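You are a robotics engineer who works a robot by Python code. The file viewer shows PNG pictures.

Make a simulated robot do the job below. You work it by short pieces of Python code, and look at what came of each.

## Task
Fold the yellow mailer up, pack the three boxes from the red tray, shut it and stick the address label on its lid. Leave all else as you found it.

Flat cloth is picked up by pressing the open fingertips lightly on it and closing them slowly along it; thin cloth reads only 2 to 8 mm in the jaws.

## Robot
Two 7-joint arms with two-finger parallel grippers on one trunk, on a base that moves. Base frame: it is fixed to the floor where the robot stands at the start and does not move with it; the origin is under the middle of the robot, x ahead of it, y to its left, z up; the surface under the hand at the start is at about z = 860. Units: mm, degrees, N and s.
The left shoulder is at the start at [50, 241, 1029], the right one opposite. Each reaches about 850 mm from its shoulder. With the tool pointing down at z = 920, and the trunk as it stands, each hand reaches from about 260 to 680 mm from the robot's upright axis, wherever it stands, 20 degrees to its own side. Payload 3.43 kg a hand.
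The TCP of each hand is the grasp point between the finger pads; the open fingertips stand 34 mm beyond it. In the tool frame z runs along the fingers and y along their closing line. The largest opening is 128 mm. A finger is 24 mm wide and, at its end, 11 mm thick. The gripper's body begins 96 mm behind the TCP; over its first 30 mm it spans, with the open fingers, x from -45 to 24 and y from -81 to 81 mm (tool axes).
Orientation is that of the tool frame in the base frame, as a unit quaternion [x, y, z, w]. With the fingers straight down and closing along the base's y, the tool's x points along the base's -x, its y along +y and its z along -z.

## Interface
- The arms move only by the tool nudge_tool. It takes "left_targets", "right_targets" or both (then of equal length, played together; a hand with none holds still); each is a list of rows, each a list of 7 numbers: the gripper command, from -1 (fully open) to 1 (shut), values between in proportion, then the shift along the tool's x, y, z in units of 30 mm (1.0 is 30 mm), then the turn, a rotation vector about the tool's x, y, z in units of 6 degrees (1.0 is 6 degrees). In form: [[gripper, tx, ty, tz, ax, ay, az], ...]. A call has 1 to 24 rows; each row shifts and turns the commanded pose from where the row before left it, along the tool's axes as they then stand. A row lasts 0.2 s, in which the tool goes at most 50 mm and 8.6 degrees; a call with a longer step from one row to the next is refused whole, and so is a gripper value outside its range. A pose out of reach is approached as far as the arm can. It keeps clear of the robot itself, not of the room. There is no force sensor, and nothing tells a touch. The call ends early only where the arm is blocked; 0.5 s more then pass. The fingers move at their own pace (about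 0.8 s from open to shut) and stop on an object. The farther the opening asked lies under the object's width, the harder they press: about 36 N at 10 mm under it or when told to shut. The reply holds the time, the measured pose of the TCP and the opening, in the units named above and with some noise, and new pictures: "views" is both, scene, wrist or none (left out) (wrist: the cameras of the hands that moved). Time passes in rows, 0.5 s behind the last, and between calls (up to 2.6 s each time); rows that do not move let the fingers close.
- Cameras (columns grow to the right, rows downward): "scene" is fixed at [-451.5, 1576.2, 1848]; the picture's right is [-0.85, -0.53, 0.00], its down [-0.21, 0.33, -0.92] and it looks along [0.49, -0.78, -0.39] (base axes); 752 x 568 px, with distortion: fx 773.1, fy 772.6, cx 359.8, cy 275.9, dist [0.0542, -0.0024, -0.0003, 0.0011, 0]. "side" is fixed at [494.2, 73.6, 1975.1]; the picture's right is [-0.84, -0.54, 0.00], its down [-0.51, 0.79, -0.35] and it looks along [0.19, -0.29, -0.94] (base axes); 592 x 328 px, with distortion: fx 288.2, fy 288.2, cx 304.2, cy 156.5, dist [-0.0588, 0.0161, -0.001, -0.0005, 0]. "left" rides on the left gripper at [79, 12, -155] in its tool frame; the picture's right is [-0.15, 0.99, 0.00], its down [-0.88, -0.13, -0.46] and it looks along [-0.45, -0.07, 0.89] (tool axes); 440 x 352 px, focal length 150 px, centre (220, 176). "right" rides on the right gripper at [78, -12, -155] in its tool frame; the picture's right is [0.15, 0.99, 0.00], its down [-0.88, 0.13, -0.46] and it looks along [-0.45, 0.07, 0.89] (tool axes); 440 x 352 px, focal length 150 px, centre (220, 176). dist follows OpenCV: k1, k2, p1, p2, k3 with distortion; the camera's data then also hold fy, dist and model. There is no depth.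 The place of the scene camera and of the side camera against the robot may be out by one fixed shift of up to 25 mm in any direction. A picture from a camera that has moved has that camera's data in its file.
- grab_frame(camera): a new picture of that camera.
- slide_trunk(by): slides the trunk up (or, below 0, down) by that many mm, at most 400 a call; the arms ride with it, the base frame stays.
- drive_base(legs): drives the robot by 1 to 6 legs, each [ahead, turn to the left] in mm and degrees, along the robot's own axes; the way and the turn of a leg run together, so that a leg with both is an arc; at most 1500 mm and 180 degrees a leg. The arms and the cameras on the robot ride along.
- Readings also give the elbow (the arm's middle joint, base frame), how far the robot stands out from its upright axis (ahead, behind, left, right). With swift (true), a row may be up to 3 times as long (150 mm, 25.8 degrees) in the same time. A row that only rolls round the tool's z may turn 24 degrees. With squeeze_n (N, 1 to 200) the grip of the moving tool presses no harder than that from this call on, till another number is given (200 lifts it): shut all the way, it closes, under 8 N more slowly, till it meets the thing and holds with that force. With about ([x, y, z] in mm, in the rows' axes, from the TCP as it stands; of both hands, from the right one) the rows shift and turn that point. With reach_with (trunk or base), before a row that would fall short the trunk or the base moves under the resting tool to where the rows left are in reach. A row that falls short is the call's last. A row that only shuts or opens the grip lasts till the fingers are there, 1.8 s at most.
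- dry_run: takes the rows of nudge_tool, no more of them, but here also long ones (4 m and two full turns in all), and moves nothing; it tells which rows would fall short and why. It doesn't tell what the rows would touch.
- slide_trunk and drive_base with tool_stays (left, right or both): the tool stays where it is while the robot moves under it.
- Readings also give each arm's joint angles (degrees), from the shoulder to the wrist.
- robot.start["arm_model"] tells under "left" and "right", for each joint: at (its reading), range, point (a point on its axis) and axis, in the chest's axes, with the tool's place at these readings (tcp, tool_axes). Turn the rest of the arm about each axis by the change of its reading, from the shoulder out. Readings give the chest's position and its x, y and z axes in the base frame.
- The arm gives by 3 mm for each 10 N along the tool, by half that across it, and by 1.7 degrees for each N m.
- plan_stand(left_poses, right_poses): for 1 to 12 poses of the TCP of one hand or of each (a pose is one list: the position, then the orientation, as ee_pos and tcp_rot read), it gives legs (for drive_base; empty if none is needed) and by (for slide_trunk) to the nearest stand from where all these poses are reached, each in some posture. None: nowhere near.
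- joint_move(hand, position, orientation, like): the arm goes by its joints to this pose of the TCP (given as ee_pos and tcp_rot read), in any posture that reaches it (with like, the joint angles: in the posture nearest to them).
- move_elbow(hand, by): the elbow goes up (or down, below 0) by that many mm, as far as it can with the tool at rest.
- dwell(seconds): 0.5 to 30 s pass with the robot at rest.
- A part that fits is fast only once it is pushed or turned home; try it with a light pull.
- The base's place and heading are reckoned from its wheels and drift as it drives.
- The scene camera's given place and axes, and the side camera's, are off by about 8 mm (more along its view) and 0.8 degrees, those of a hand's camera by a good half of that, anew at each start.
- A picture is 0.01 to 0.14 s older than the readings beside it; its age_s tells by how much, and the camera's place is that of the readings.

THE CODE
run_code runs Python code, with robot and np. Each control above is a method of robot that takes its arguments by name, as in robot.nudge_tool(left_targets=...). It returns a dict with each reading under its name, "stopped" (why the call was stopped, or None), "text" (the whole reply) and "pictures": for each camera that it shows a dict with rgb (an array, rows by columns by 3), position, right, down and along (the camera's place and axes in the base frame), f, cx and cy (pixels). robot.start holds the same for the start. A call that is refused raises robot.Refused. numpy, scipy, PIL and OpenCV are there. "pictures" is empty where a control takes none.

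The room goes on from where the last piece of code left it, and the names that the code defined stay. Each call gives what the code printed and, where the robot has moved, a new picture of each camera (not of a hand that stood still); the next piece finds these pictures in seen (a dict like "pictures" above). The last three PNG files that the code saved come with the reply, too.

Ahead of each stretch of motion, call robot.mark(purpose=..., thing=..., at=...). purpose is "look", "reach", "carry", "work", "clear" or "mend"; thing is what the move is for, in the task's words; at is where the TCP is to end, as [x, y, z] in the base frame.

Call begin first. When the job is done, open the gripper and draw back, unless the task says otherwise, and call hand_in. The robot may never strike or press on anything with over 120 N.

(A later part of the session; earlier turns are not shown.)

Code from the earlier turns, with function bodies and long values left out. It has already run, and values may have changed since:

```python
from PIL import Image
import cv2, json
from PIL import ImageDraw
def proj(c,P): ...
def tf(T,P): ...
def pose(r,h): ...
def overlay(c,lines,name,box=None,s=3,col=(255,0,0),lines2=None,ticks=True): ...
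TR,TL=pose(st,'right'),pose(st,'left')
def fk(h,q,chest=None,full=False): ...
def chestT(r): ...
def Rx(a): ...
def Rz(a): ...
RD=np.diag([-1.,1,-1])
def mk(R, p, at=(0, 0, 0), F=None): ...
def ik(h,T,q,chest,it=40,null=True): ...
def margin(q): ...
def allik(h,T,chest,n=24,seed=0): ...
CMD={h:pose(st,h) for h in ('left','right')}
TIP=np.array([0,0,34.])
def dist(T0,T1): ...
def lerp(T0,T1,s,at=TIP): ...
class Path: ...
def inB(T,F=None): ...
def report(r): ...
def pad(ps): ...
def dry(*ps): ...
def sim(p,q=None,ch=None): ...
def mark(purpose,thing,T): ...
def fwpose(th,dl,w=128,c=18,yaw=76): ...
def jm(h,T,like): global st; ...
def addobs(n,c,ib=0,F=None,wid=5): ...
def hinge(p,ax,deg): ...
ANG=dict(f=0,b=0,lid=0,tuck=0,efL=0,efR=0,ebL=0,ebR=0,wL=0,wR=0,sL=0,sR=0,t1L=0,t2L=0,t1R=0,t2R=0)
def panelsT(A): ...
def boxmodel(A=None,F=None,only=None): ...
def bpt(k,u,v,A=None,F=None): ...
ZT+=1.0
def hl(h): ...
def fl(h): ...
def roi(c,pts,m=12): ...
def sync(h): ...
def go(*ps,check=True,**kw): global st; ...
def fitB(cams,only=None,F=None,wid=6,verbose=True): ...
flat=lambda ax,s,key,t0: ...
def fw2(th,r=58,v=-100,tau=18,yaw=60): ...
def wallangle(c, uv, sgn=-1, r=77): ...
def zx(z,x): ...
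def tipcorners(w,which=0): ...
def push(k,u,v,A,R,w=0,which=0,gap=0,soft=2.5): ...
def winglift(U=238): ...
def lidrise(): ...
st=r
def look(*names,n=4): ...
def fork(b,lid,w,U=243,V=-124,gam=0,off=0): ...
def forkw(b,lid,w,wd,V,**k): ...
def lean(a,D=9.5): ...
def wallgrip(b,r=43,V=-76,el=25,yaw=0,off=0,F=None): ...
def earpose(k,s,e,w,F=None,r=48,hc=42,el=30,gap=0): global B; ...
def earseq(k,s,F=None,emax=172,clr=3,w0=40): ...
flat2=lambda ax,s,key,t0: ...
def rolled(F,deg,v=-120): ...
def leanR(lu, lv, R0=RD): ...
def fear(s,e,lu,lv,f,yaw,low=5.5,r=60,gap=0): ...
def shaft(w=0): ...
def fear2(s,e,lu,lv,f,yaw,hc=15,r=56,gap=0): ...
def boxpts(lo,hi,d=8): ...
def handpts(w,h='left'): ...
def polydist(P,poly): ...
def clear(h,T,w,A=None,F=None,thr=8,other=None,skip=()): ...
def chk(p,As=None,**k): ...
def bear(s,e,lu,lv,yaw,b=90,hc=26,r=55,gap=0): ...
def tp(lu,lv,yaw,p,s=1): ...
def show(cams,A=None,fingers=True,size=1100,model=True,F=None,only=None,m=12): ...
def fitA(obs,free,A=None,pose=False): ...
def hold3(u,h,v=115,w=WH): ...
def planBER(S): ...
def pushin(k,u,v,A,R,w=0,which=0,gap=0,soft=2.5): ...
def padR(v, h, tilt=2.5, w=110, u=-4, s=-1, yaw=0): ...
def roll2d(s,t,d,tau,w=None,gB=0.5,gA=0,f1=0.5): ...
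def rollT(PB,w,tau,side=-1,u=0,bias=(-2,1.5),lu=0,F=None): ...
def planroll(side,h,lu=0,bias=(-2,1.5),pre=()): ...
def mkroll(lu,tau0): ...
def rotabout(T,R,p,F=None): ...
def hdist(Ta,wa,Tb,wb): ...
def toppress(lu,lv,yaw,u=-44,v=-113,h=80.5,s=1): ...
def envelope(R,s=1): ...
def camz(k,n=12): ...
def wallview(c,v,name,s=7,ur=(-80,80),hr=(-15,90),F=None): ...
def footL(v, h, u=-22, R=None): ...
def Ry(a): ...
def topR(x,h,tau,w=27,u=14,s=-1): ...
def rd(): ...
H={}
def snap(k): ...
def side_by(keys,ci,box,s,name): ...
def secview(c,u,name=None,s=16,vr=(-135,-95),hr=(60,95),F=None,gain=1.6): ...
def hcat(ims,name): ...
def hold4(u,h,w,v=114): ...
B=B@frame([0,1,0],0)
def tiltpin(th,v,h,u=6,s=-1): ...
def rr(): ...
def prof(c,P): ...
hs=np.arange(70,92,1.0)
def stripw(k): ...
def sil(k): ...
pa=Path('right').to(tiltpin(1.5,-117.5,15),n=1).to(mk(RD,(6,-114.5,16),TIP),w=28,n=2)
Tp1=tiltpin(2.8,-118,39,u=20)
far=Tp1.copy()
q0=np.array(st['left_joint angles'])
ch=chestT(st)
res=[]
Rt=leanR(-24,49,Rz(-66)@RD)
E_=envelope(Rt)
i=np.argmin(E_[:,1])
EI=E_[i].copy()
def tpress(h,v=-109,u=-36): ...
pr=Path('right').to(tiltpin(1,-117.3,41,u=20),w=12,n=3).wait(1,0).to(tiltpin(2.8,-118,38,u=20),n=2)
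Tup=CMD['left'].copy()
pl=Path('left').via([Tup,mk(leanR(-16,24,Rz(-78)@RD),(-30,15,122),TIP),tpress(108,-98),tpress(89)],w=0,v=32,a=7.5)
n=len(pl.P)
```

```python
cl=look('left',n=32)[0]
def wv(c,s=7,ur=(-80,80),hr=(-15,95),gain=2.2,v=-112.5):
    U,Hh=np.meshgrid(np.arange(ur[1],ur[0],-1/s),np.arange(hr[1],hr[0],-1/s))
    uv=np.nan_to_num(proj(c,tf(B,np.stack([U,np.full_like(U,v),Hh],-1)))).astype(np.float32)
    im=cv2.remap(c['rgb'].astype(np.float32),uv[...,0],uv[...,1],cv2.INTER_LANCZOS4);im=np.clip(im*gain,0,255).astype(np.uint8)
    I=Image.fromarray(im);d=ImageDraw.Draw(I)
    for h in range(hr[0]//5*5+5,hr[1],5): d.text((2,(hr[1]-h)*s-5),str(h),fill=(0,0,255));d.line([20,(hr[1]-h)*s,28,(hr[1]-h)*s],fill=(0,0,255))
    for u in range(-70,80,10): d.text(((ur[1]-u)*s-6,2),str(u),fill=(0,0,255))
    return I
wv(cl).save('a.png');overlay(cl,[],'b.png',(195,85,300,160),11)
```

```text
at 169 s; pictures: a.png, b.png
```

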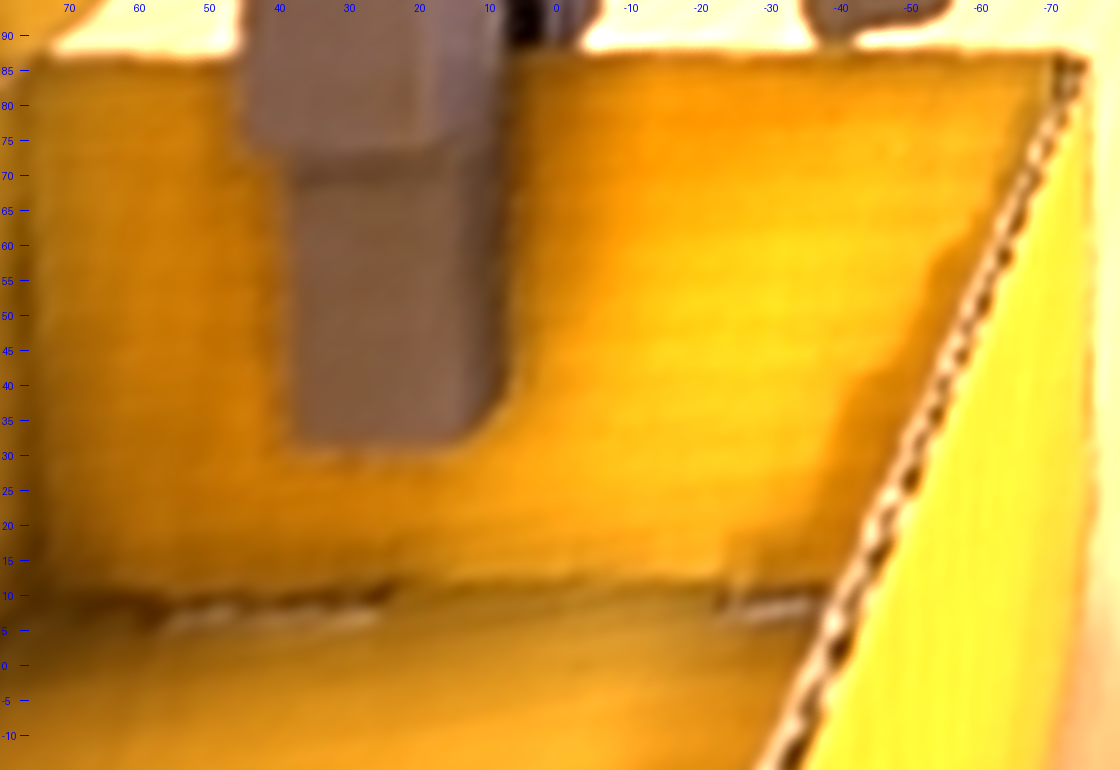

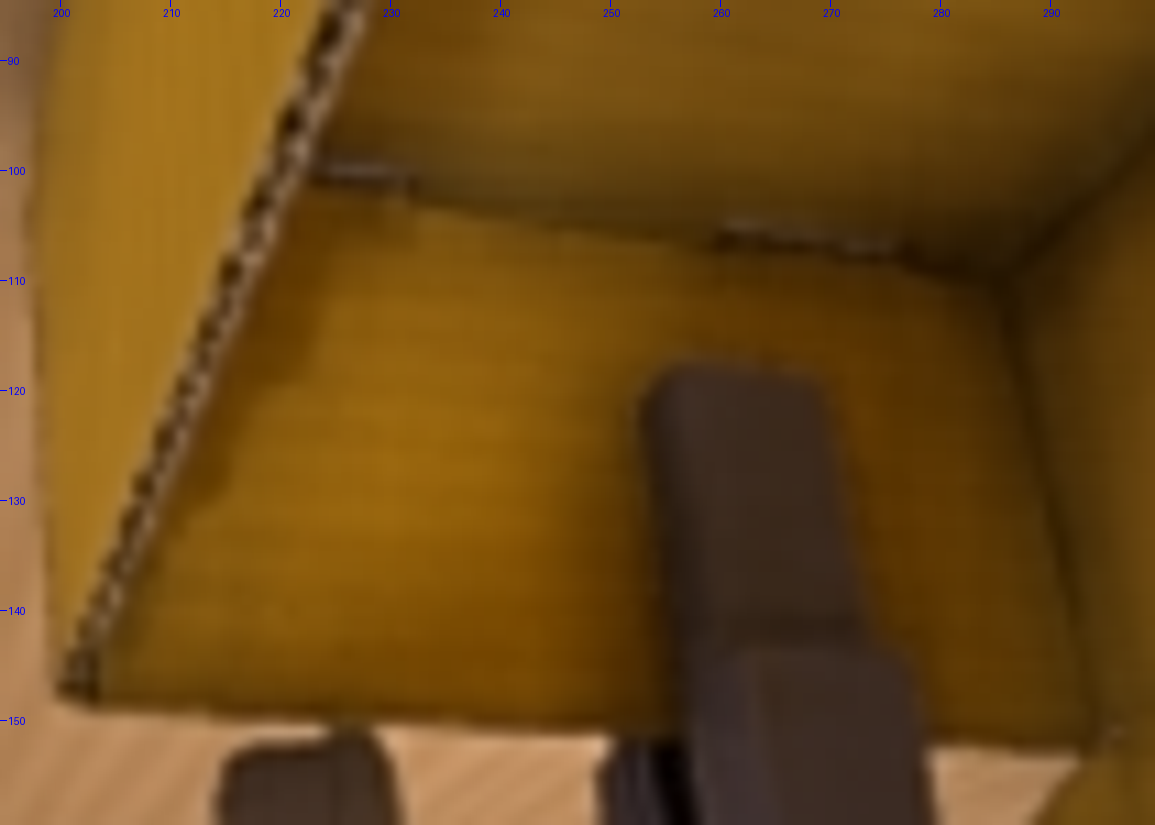

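```python
def lowL(): 
    T=inB(pose(st,'left'));return np.round(T[:3,3]-inB(CMD['left'])[:3,3],1),np.round(tf(T,tipcorners(0))[:,2].min(),1)
ims=[wv(cl,5,(-45,70),(-5,25))]
mark('work','press the top of the right inner wall of the yellow mailer down',tpress(70))
for h,n in ((80,2),(75,2)):
    r=go(Path('left').to(tpress(h),n=n),check=False);print(h,lowL());rr()
    c=look('left',n=16)[0];ims.append(wv(c,5,(-45,70),(-5,25)))
def vcat(ims,name):
    I=Image.new('RGB',(max(i.width for i in ims),sum(i.height for i in ims)));y=0
    for i in ims: I.paste(i,(0,y));y+=i.height
    I.save(name)
vcat(ims,'a.png');wv(c).save('b.png')
```

```text
t 169.4 stopped None chest [28.4, -0.6, 1034.4] [33.8, 1.8, 0.1]
left tipB [ -41.5 -120.    92.6] err(B) [ 1.4 -0.   2.9] rot [0.1 0.  0.2] w 0.1 q [98, 22, -82, 111, 81, -51, 29]
right tipB [  20.8 -118.7   34.6] err(B) [ 0.8  0.2 -3.4] rot [-1.4  0.1 -0.4] w 8.7 q [104, 29, -87, 84, -79, 102, -124]
80 (array([ 1.4, -0. ,  2.9]), np.float64(82.9))
TCP [  20.8 -117.8   68.6] tilt 1.38 w 8.7
t 170.0 stopped None chest [28.3, -0.6, 1034.5] [33.8, 1.7, 0.1]
left tipB [ -41.1 -121.7   92.1] err(B) [ 1.7 -1.5  7.1] rot [ 0.1 -0.6  0.2] w 0.1 q [97, 23, -82, 111, 80, -50, 29]
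right tipB [  18.6 -118.3   34.7] err(B) [-1.4  0.5 -3.3] rot [-1.4 -0.  -0.4] w 8.8 q [104, 29, -87, 84, -79, 102, -124]
75 (array([ 1.7, -1.5,  7.1]), np.float64(82.3))
TCP [  18.6 -117.5   68.7] tilt 1.38 w 8.8
at 170 s; pictures: scene, left, side, a.png, b.png
```

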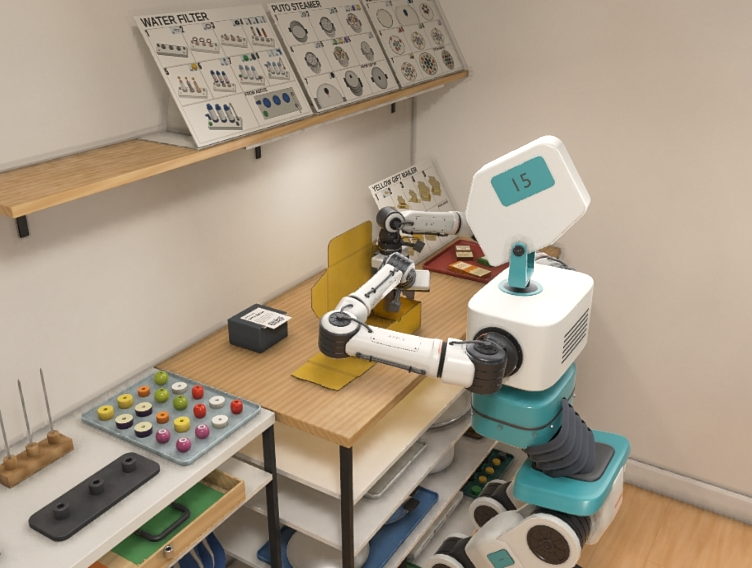

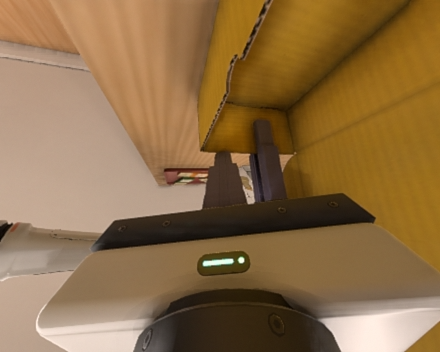

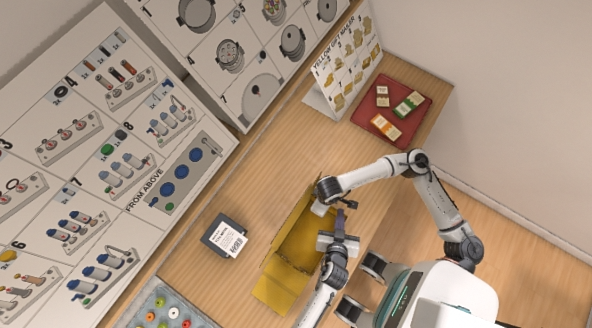

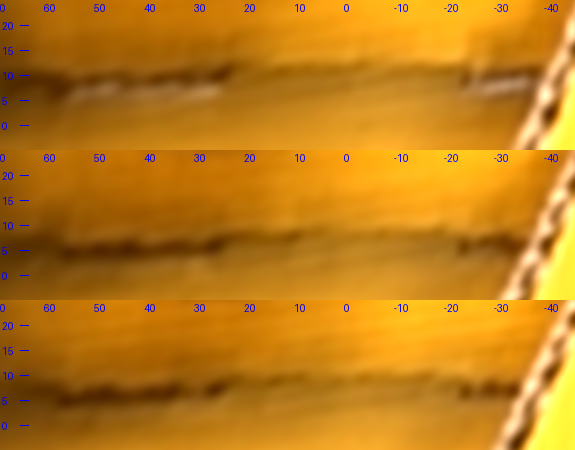

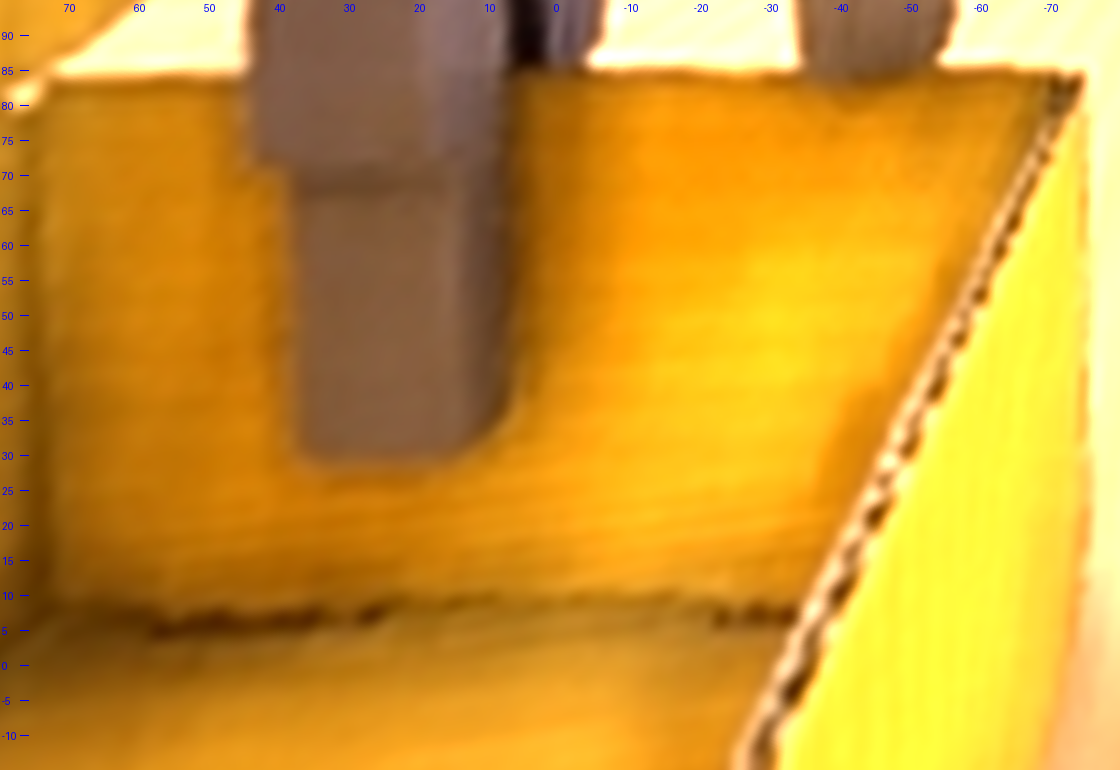

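```python
ims=ims[-1:]
for h,n in ((71.5,2),(68,2)):
    r=go(Path('left').to(tpress(h),n=n),check=False);print(h,lowL());rr()
    c=look('left',n=16)[0];ims.append(wv(c,5,(-45,70),(-5,25)))
    if lowL()[1]<80: break
vcat(ims,'a.png');wv(c).save('b.png');snap('y1');stripw('y0');stripw('y1');side_by(['y0','y1'],1,(195,70,265,200),7,'c.png')
```

```text
t 170.8 stopped None chest [28.2, -0.4, 1034.5] [33.8, 1.8, 0.1]
left tipB [ -41.1 -121.4   91.7] err(B) [ 1.6 -1.1 10.1] rot [ 0.  -0.9  0.2] w 0.1 q [97, 23, -82, 111, 79, -50, 29]
right tipB [  18.6 -118.5   34.6] err(B) [-1.4  0.7 -3.4] rot [-0.7  0.1 -0.2] w 9.5 q [104, 29, -87, 84, -80, 103, -124]
71.5 (array([ 1.6, -1.1, 10.1]), np.float64(81.9))
TCP [  18.6 -117.3   68.6] tilt 2.06 w 9.5
t 171.4 stopped None chest [27.9, -0.2, 1034.5] [33.8, 1.8, 0.1]
left tipB [ -40.9 -121.2   91.8] err(B) [ 1.8 -0.6 13.4] rot [ 0.1 -1.6  0.4] w 0.1 q [97, 23, -82, 112, 79, -49, 30]
right tipB [  18.6 -118.6   34.6] err(B) [-1.4  0.7 -3.4] rot [-0.5  0.1 -0.3] w 9.5 q [104, 29, -87, 84, -80, 103, -124]
68 (array([ 1.8, -0.6, 13.4]), np.float64(82.0))
TCP [  18.6 -117.3   68.6] tilt 2.29 w 9.5
y0 [80, 77, 75, 76, 77, 76, 75, 74, 72, 70, 70, 70, 70, 69, 69, 68, 68, 67, 67, 68, 67, 63, 57, 50, 48, 48, 50, 50, 50, 50, 50, 50, 49, 49, 49, 50, 51, 51, 51, 51]
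y1 [76, 73, 72, 72, 71, 70, 69, 69, 69, 69, 68, 67, 66, 66, 65, 65, 65, 63, 59, 54, 52, 51, 51, 52, 52, 52, 52, 52, 52, 52, 52, 52, 52, 52, 53, 53, 53, 53, 54, 54]
at 171 s; pictures: scene, side, a.png, b.png, c.png
```

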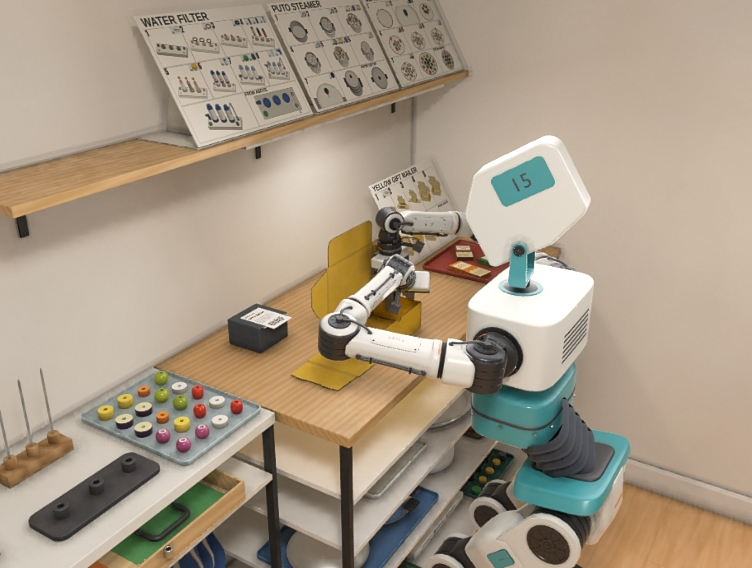

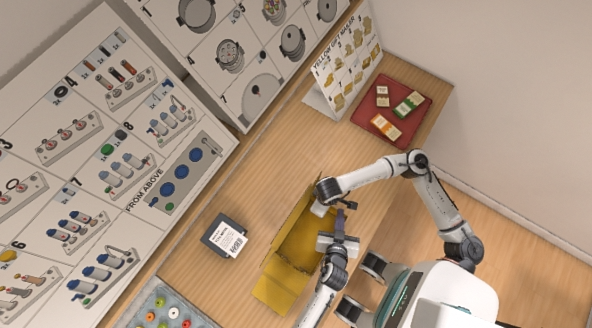

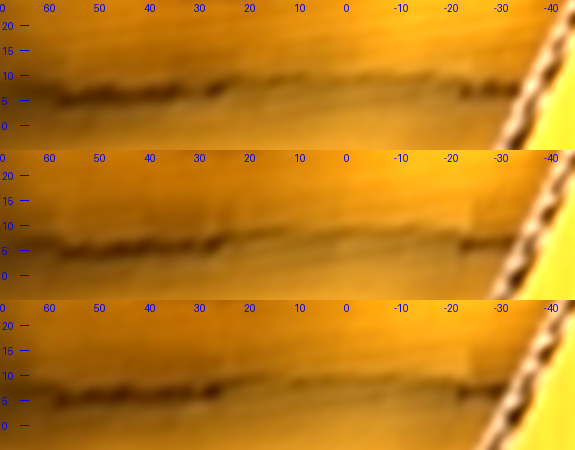

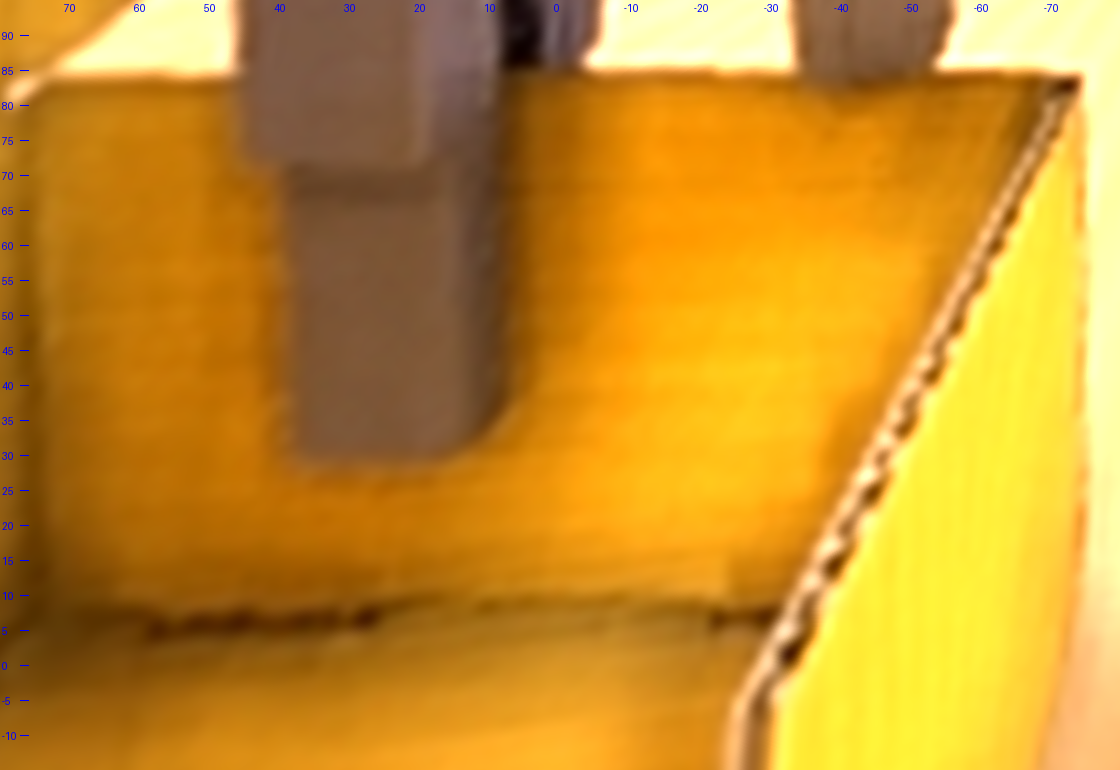

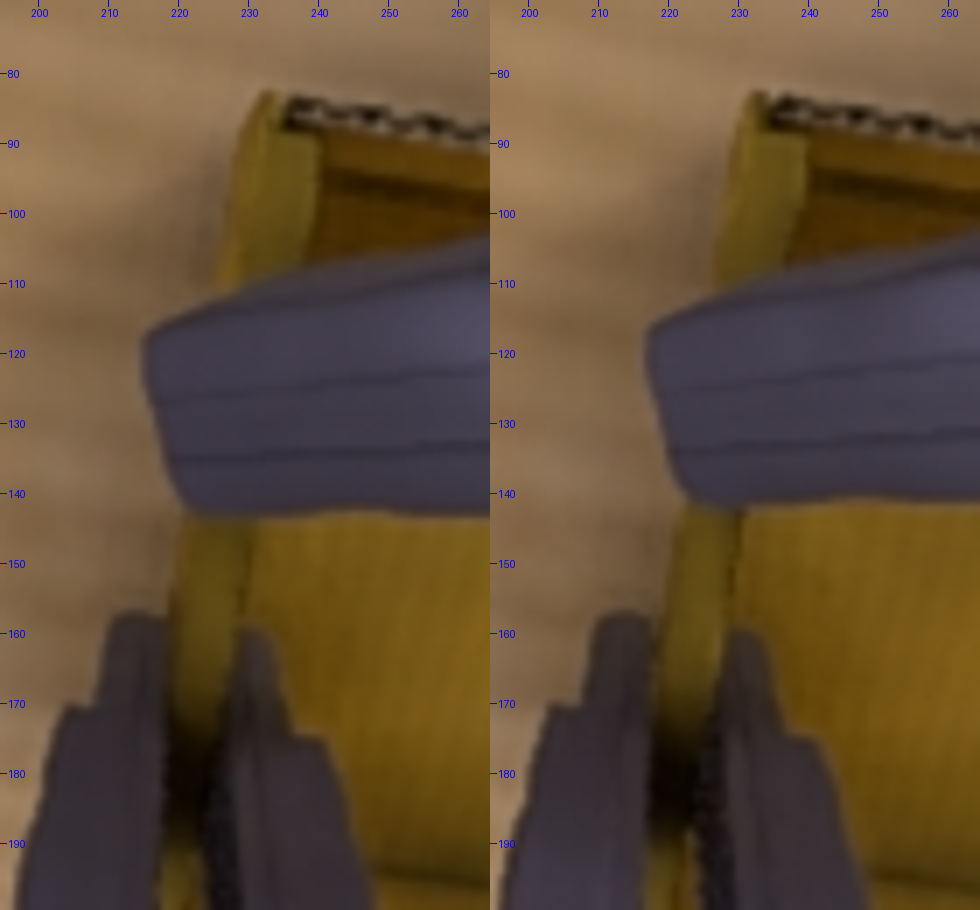

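```python
import inspect
print(ANG, B, ZT)
cams=look('left','right','side','scene',n=8)
print([c.keys() for c in cams[:1]])
```

```text
{'f': 90, 'b': 91, 'lid': -1, 'tuck': 0, 'efL': np.float64(82.31141469008023), 'efR': 90, 'ebL': np.float64(86.93934445050373), 'ebR': 90, 'wL': 0, 'wR': -3, 'sL': 0, 'sR': 90, 't1L': 0, 't2L': 0, 't1R': 56, 't2R': 124} [[  1.     0.     0.   507.94]
 [ -0.     1.     0.   -30.66]
 [  0.     0.     1.   859.68]
 [  0.     0.     0.     1.  ]] 859.6782202551894
[dict_keys(['position', 'right', 'down', 'along', 'f', 'cx', 'cy', 'age_s', 'rgb'])]
at 171 s; pictures: none, as the robot has not moved
```

```python
def big(c,s=3,gain=1.5):
    im=np.clip(c['rgb'].astype(float)*gain,0,255).astype(np.uint8)
    return Image.fromarray(im).resize((im.shape[1]*s,im.shape[0]*s),Image.LANCZOS)
big(cams[0]).save('a.png');big(cams[1]).save('b.png');wv(cams[0]).save('c.png')
```

```text
at 171 s; pictures: a.png, b.png, c.png
```

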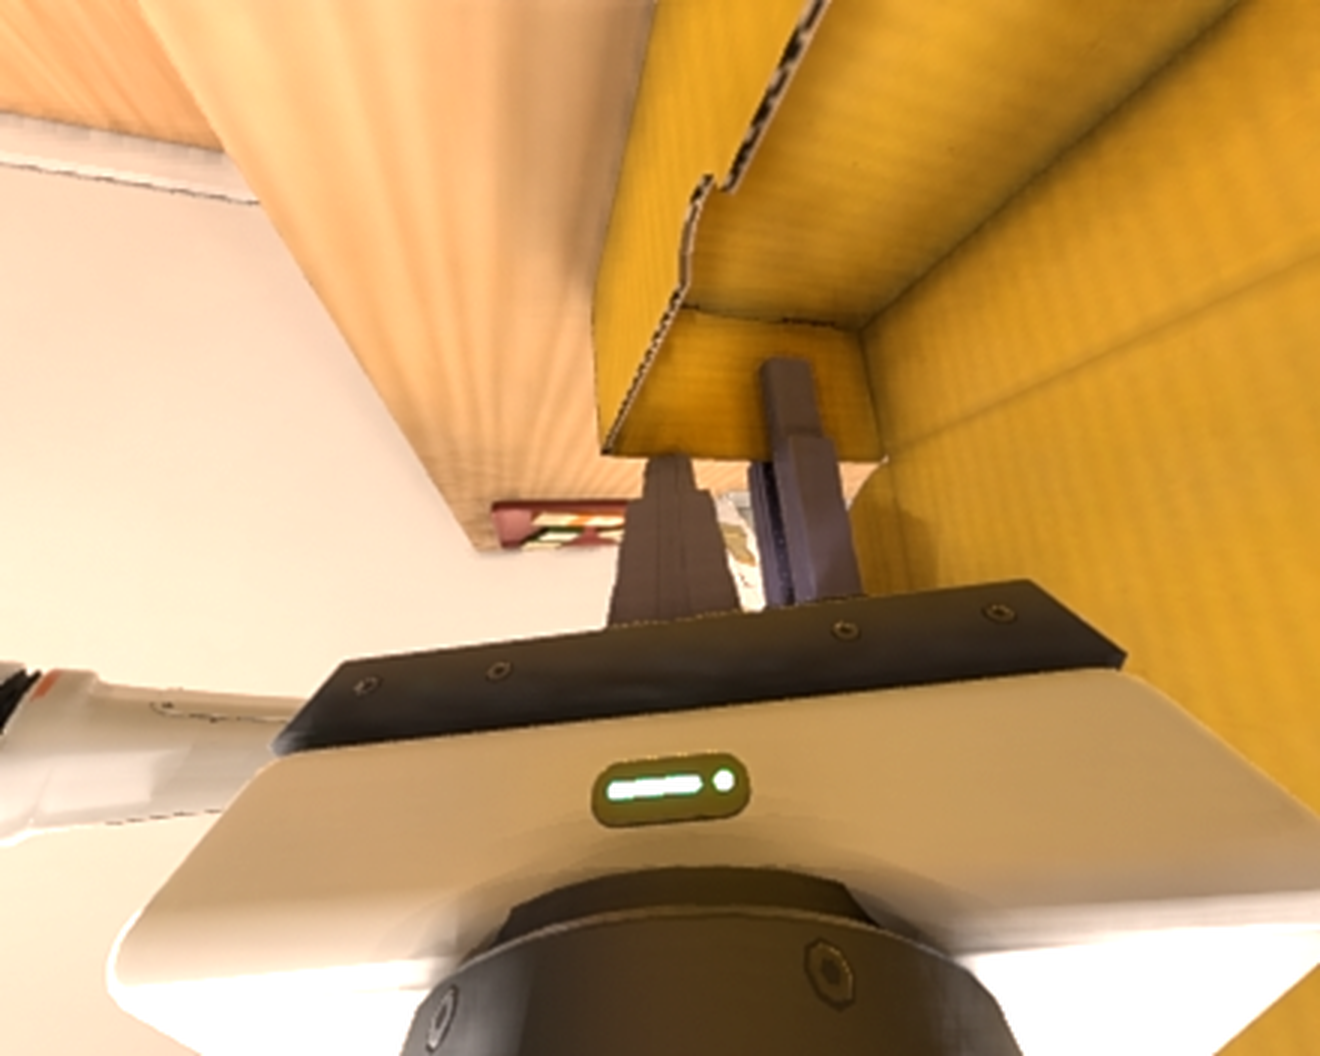

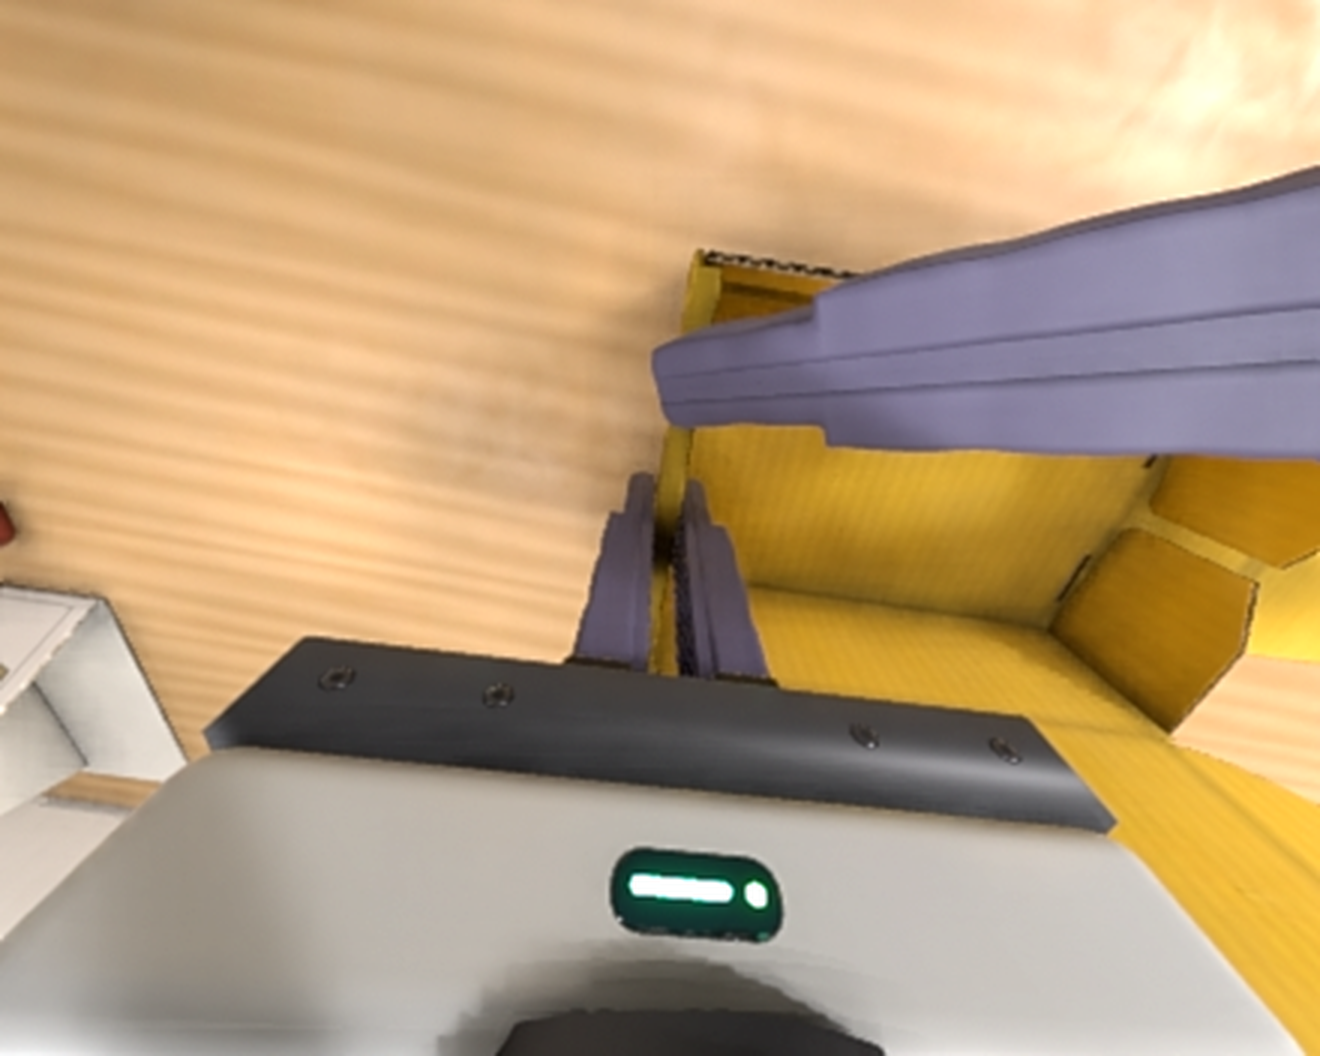

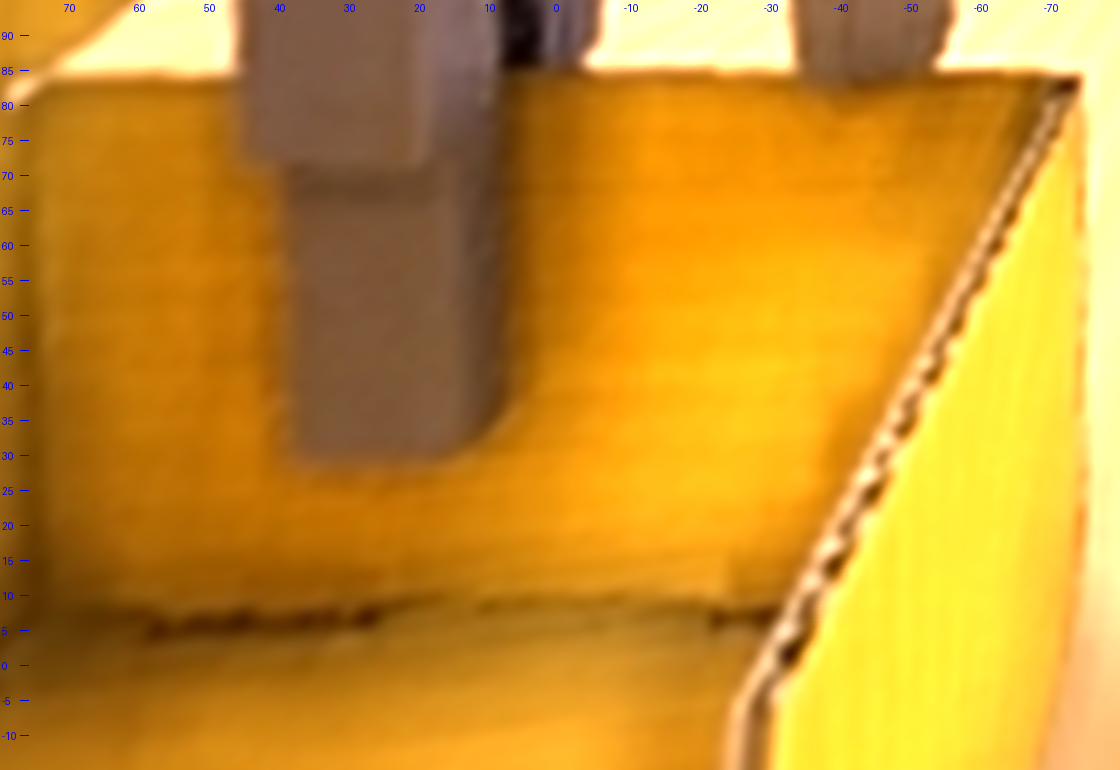

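```python
cl,cr=look('left','right',n=24)
def crop(c,box,s=14,gain=1.5,gam=1):
    x0,y0,x1,y1=box
    im=c['rgb'].astype(np.float32)[y0:y1,x0:x1]
    im=cv2.resize(im,None,fx=s,fy=s,interpolation=cv2.INTER_LANCZOS4)
    im=np.clip(255*(np.clip(im*gain,0,255)/255)**gam,0,255).astype(np.uint8)
    return Image.fromarray(im)
def cropo(c,box,segs,s=14,gain=1.5,gam=1,F=None):
    I=crop(c,box,s,gain,gam);d=ImageDraw.Draw(I);F=B if F is None else F
    for sg,col in segs:
        uv=proj(c,tf(F,np.array(sg,float)));q=(uv-[box[0],box[1]]+0.5)*s
        d.line([tuple(x) for x in q],fill=col)
    return I
segs=[([(-77.3,60,78.5),(-77.3,-118,78.5),(-77.3,-118,0),(-77.3,60,0)],(0,0,255)),([(74.7,60,2.7),(74.7,-118,2.7),(74.7,-118,78.8),(74.7,60,78.8)],(0,0,255)),([(-73,-111.7,3.5),(73,-111.7,3.5),(73,-111.7,79.5),(-73,-111.7,79.5),(-73,-111.7,3.5)],(255,0,0))]
cropo(cl,(190,90,305,165),segs,s=11).save('a.png');crop(cl,(190,90,305,165),s=11,gain=1.8).save('b.png')
crop(cr,(195,70,275,235),s=8).save('c.png')
print(inB(cl['position']) if callable(inB) else None)
```

```text
Traceback (most recent call last):
  File "code132", line 17, in <module>
    print(inB(cl['position']) if callable(inB) else None)
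          ~~~^^^^^^^^^^^^^^^^
  File "code14", line 48, in inB
    D=np.linalg.inv(B if F is None else F)@T; return D
      ~~~~~~~~~~~~~~~~~~~~~~~~~~~~~~~~~~~~^~
ValueError: matmul: Input operand 1 has a mismatch in its core dimension 0, with gufunc signature (n?,k),(k,m?)->(n?,m?) (size 3 is different from 4)
at 171 s; pictures: a.png, b.png, c.png
```

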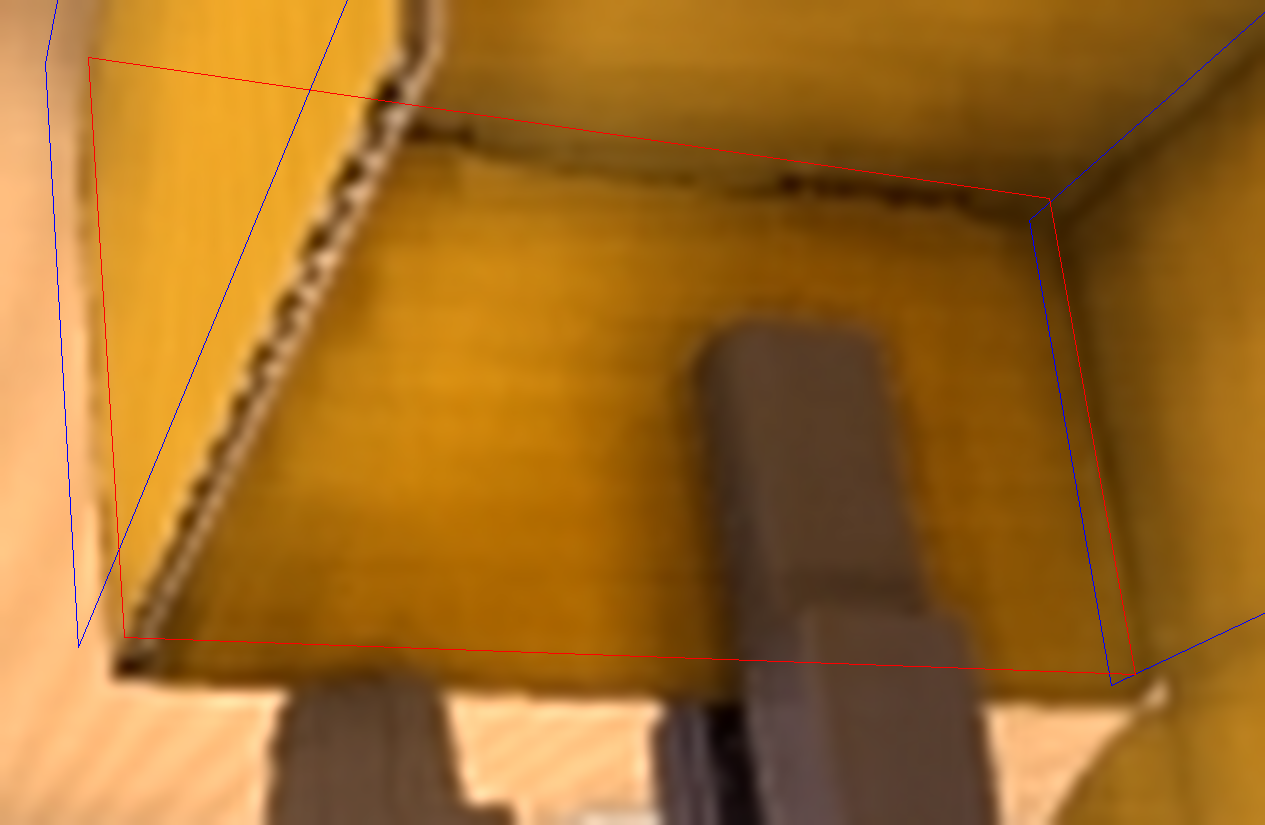

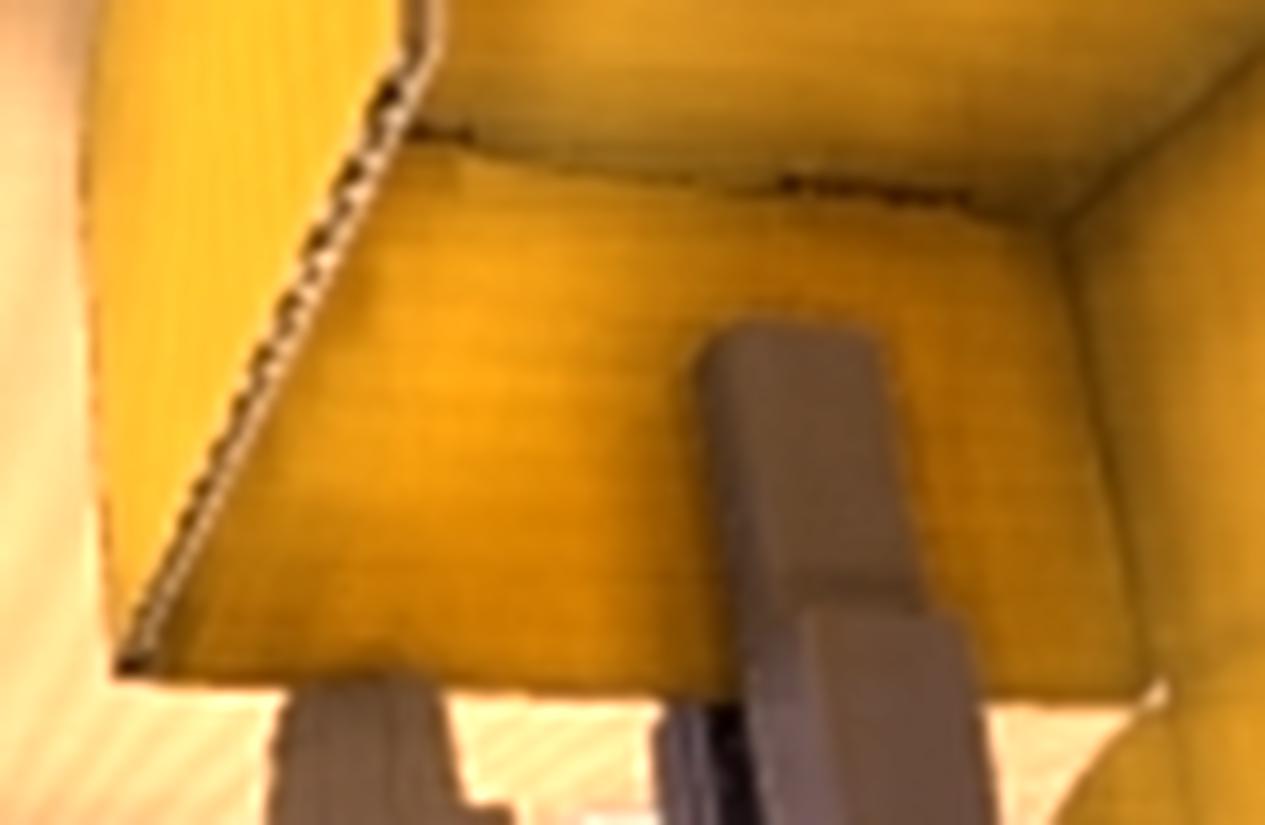

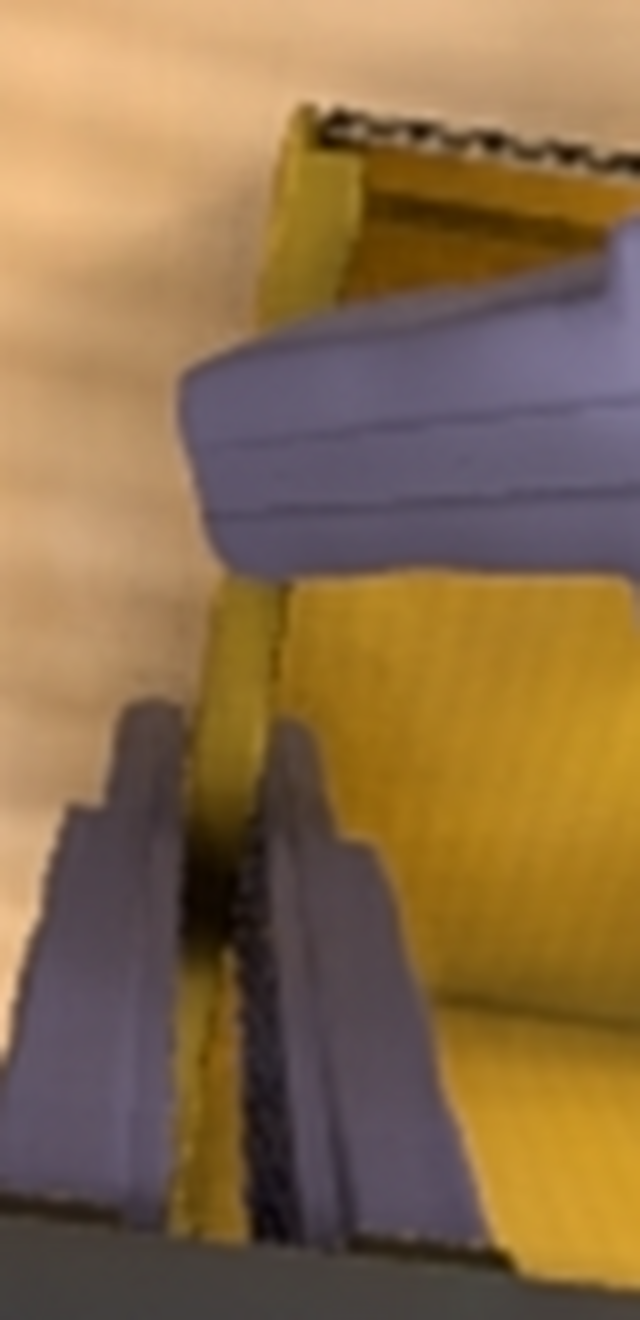

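```python
np.set_printoptions(precision=1,suppress=True,linewidth=160)
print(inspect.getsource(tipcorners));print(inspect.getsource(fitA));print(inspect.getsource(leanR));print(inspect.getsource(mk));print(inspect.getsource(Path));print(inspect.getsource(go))
TL=inB(pose(st,'left'));TR=inB(pose(st,'right'))
print(TL);print(tf(TL,tipcorners(0)));print('EI',EI)
print(TR)
Bi=np.linalg.inv(B)
print(tf(Bi,cl['position']),tf(Bi,cr['position']))
```

```text
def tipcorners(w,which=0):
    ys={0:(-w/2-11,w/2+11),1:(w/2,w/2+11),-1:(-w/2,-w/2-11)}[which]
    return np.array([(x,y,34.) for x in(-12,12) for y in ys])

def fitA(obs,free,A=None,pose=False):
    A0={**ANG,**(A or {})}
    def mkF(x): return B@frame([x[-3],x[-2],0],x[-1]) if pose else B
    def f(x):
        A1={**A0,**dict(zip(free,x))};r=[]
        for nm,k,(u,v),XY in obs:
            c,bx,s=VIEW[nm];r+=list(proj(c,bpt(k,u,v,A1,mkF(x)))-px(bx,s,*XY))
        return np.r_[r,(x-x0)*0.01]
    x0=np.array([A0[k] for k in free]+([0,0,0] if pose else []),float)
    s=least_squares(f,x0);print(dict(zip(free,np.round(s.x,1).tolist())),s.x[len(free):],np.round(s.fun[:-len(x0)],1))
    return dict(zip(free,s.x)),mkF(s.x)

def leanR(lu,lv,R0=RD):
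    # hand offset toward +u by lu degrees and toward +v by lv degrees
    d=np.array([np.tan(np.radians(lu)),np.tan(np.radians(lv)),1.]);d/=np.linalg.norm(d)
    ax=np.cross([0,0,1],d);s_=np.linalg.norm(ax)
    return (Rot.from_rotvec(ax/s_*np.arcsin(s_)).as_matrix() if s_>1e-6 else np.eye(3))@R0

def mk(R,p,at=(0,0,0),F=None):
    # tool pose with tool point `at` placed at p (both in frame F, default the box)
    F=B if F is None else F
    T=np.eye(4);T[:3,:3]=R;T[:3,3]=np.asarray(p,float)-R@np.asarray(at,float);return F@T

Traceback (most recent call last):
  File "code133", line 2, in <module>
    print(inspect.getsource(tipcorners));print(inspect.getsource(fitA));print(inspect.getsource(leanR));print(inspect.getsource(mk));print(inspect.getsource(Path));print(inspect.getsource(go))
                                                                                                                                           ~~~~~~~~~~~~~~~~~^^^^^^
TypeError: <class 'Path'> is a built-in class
at 171 s; pictures: none, as the robot has not moved
```

```python
TL=inB(pose(st,'left'));TR=inB(pose(st,'right'))
print(TL);print(tf(TL,tipcorners(0)));print('EI',EI)
print(TR)
Bi=np.linalg.inv(B)
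print(tf(Bi,cl['position']),tf(Bi,cr['position']))
```

```text
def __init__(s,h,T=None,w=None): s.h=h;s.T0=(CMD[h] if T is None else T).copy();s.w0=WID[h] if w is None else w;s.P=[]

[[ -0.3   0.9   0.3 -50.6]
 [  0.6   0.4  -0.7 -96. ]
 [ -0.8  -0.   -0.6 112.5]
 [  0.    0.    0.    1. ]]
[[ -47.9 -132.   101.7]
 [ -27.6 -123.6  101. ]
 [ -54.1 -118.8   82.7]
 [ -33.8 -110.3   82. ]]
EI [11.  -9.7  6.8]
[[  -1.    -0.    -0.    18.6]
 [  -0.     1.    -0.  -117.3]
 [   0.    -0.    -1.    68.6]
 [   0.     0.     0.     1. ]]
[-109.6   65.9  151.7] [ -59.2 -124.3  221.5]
at 171 s; pictures: none, as the robot has not moved
```

```python
np.set_printoptions(precision=2,suppress=True,linewidth=170)
def pixB(c,box,v=-112.5,F=None):
    # back-project every pixel of box on plane v=const of frame F
    F=B if F is None else F;Fi=np.linalg.inv(F)
    xs,ys=np.meshgrid(np.arange(box[0],box[2]),np.arange(box[1],box[3]))
    d=c['along']+((xs-c['cx'])/c['f'])[...,None]*c['right']+((ys-c['cy'])/c['f'])[...,None]*c['down']
    d=d@Fi[:3,:3].T;o=tf(Fi,c['position']);t=(v-o[1])/d[...,1]
    P=o+d*t[...,None];return P[...,0].ravel(),P[...,2].ravel(),c['rgb'][ys,xs].reshape(-1,3).astype(float)
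U,Hh,C=pixB(cl,(222,92,292,120))
def plot(series,name,xr,yr,W=1200,Hh_=700):
    I=Image.new('RGB',(W,Hh_),'white');d=ImageDraw.Draw(I)
    X=lambda x:(x-xr[0])/(xr[1]-xr[0])*W;Y=lambda y:Hh_-(y-yr[0])/(yr[1]-yr[0])*Hh_
    for x in range(int(np.ceil(xr[0])),int(xr[1])+1): d.line([X(x),0,X(x),Hh_],fill=(225,225,225));d.text((X(x)+2,2),str(x),fill=0)
    for y in np.linspace(yr[0],yr[1],11): d.line([0,Y(y),W,Y(y)],fill=(225,225,225));d.text((2,Y(y)),'%.2f'%y,fill=0)
    for xs,ys,col in series:
        for x,y in zip(xs,ys): d.ellipse([X(x)-2.5,Y(y)-2.5,X(x)+2.5,Y(y)+2.5],fill=col)
    I.save(name)
S=[]
for (u0,u1),col in (((-18,0),(0,160,0)),((0,20),(0,0,255)),((30,55),(255,0,0)),((61,68),(0,0,0)),((-30,-24),(255,0,255))):
    m=(U>u0)&(U<u1);S.append((Hh[m],C[m,0],col))
plot(S,'a.png',(-6,20),(20,120))
```

```text
at 171 s; pictures: a.png
```

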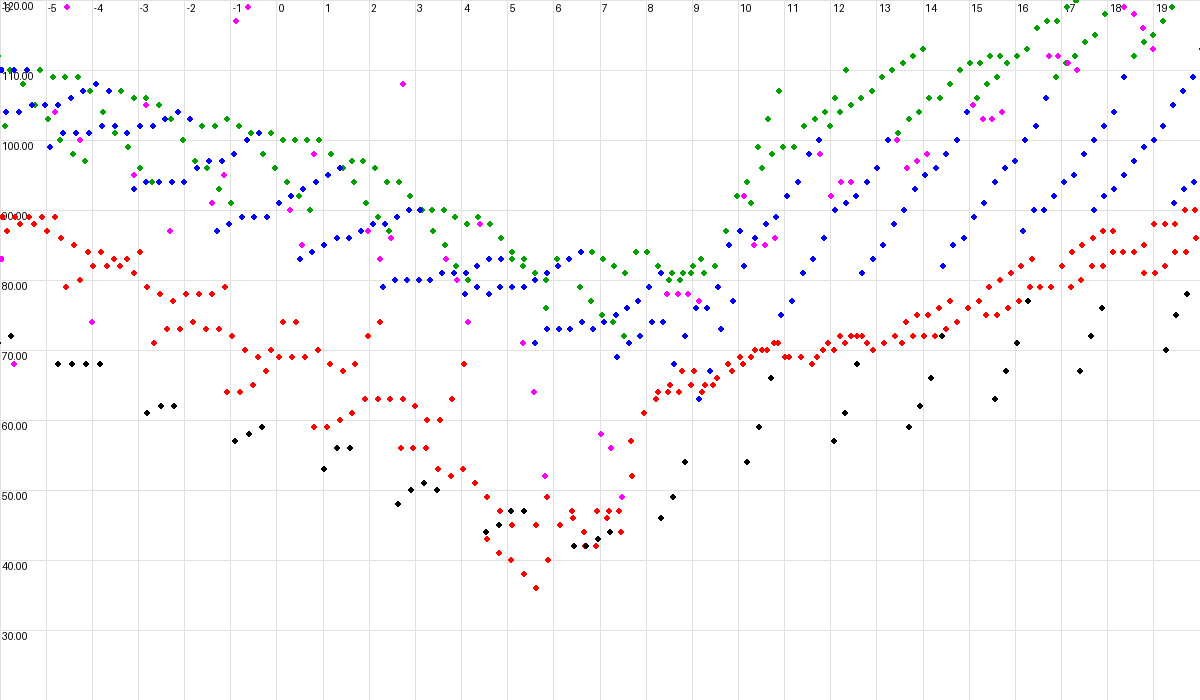

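```python
snap('Y68')
T=tiltpin(0.3,-118,38,u=20)
mark('work','inner wall of the yellow mailer: seat its tabs',T)
go(Path('right').to(T,n=4).wait(1),check=False);rr();print(lowL());snap('Y68t0')
def cmpw(keys,name='a.png',ur=(-45,80),hr=(-5,20),s=9):
    vcat_=[wv(H[k][0][0],s,ur,hr,2.4) for k in keys]
    I=Image.new('RGB',(vcat_[0].width,sum(i.height+4 for i in vcat_)));y=0
    for i in vcat_: I.paste(i,(0,y));y+=i.height+4
    I.save(name)
cmpw(['Y68','Y68t0']);cmpw(['Y68','Y68t0'],'b.png',(-80,80),(68,95),7)
```

```text
t 172.5 stopped None chest [28.0, -0.2, 1034.4] [33.8, 1.8, 0.1]
left tipB [ -41.  -121.2   91.7] err(B) [ 1.7 -0.6 13.2] rot [ 0.2 -1.6  0.4] w 0.1 q [97, 23, -82, 112, 79, -49, 30]
right tipB [  18.5 -117.8   34.8] err(B) [-1.5  0.4 -3.2] rot [ 0.2  0.1 -0.3] w 8.7 q [104, 30, -86, 85, -79, 102, -124]
TCP [  18.5 -117.6   68.8] tilt 0.46 w 8.7
(array([ 1.7, -0.6, 13.2]), np.float64(81.8))
at 173 s; pictures: scene, side, a.png, b.png
```

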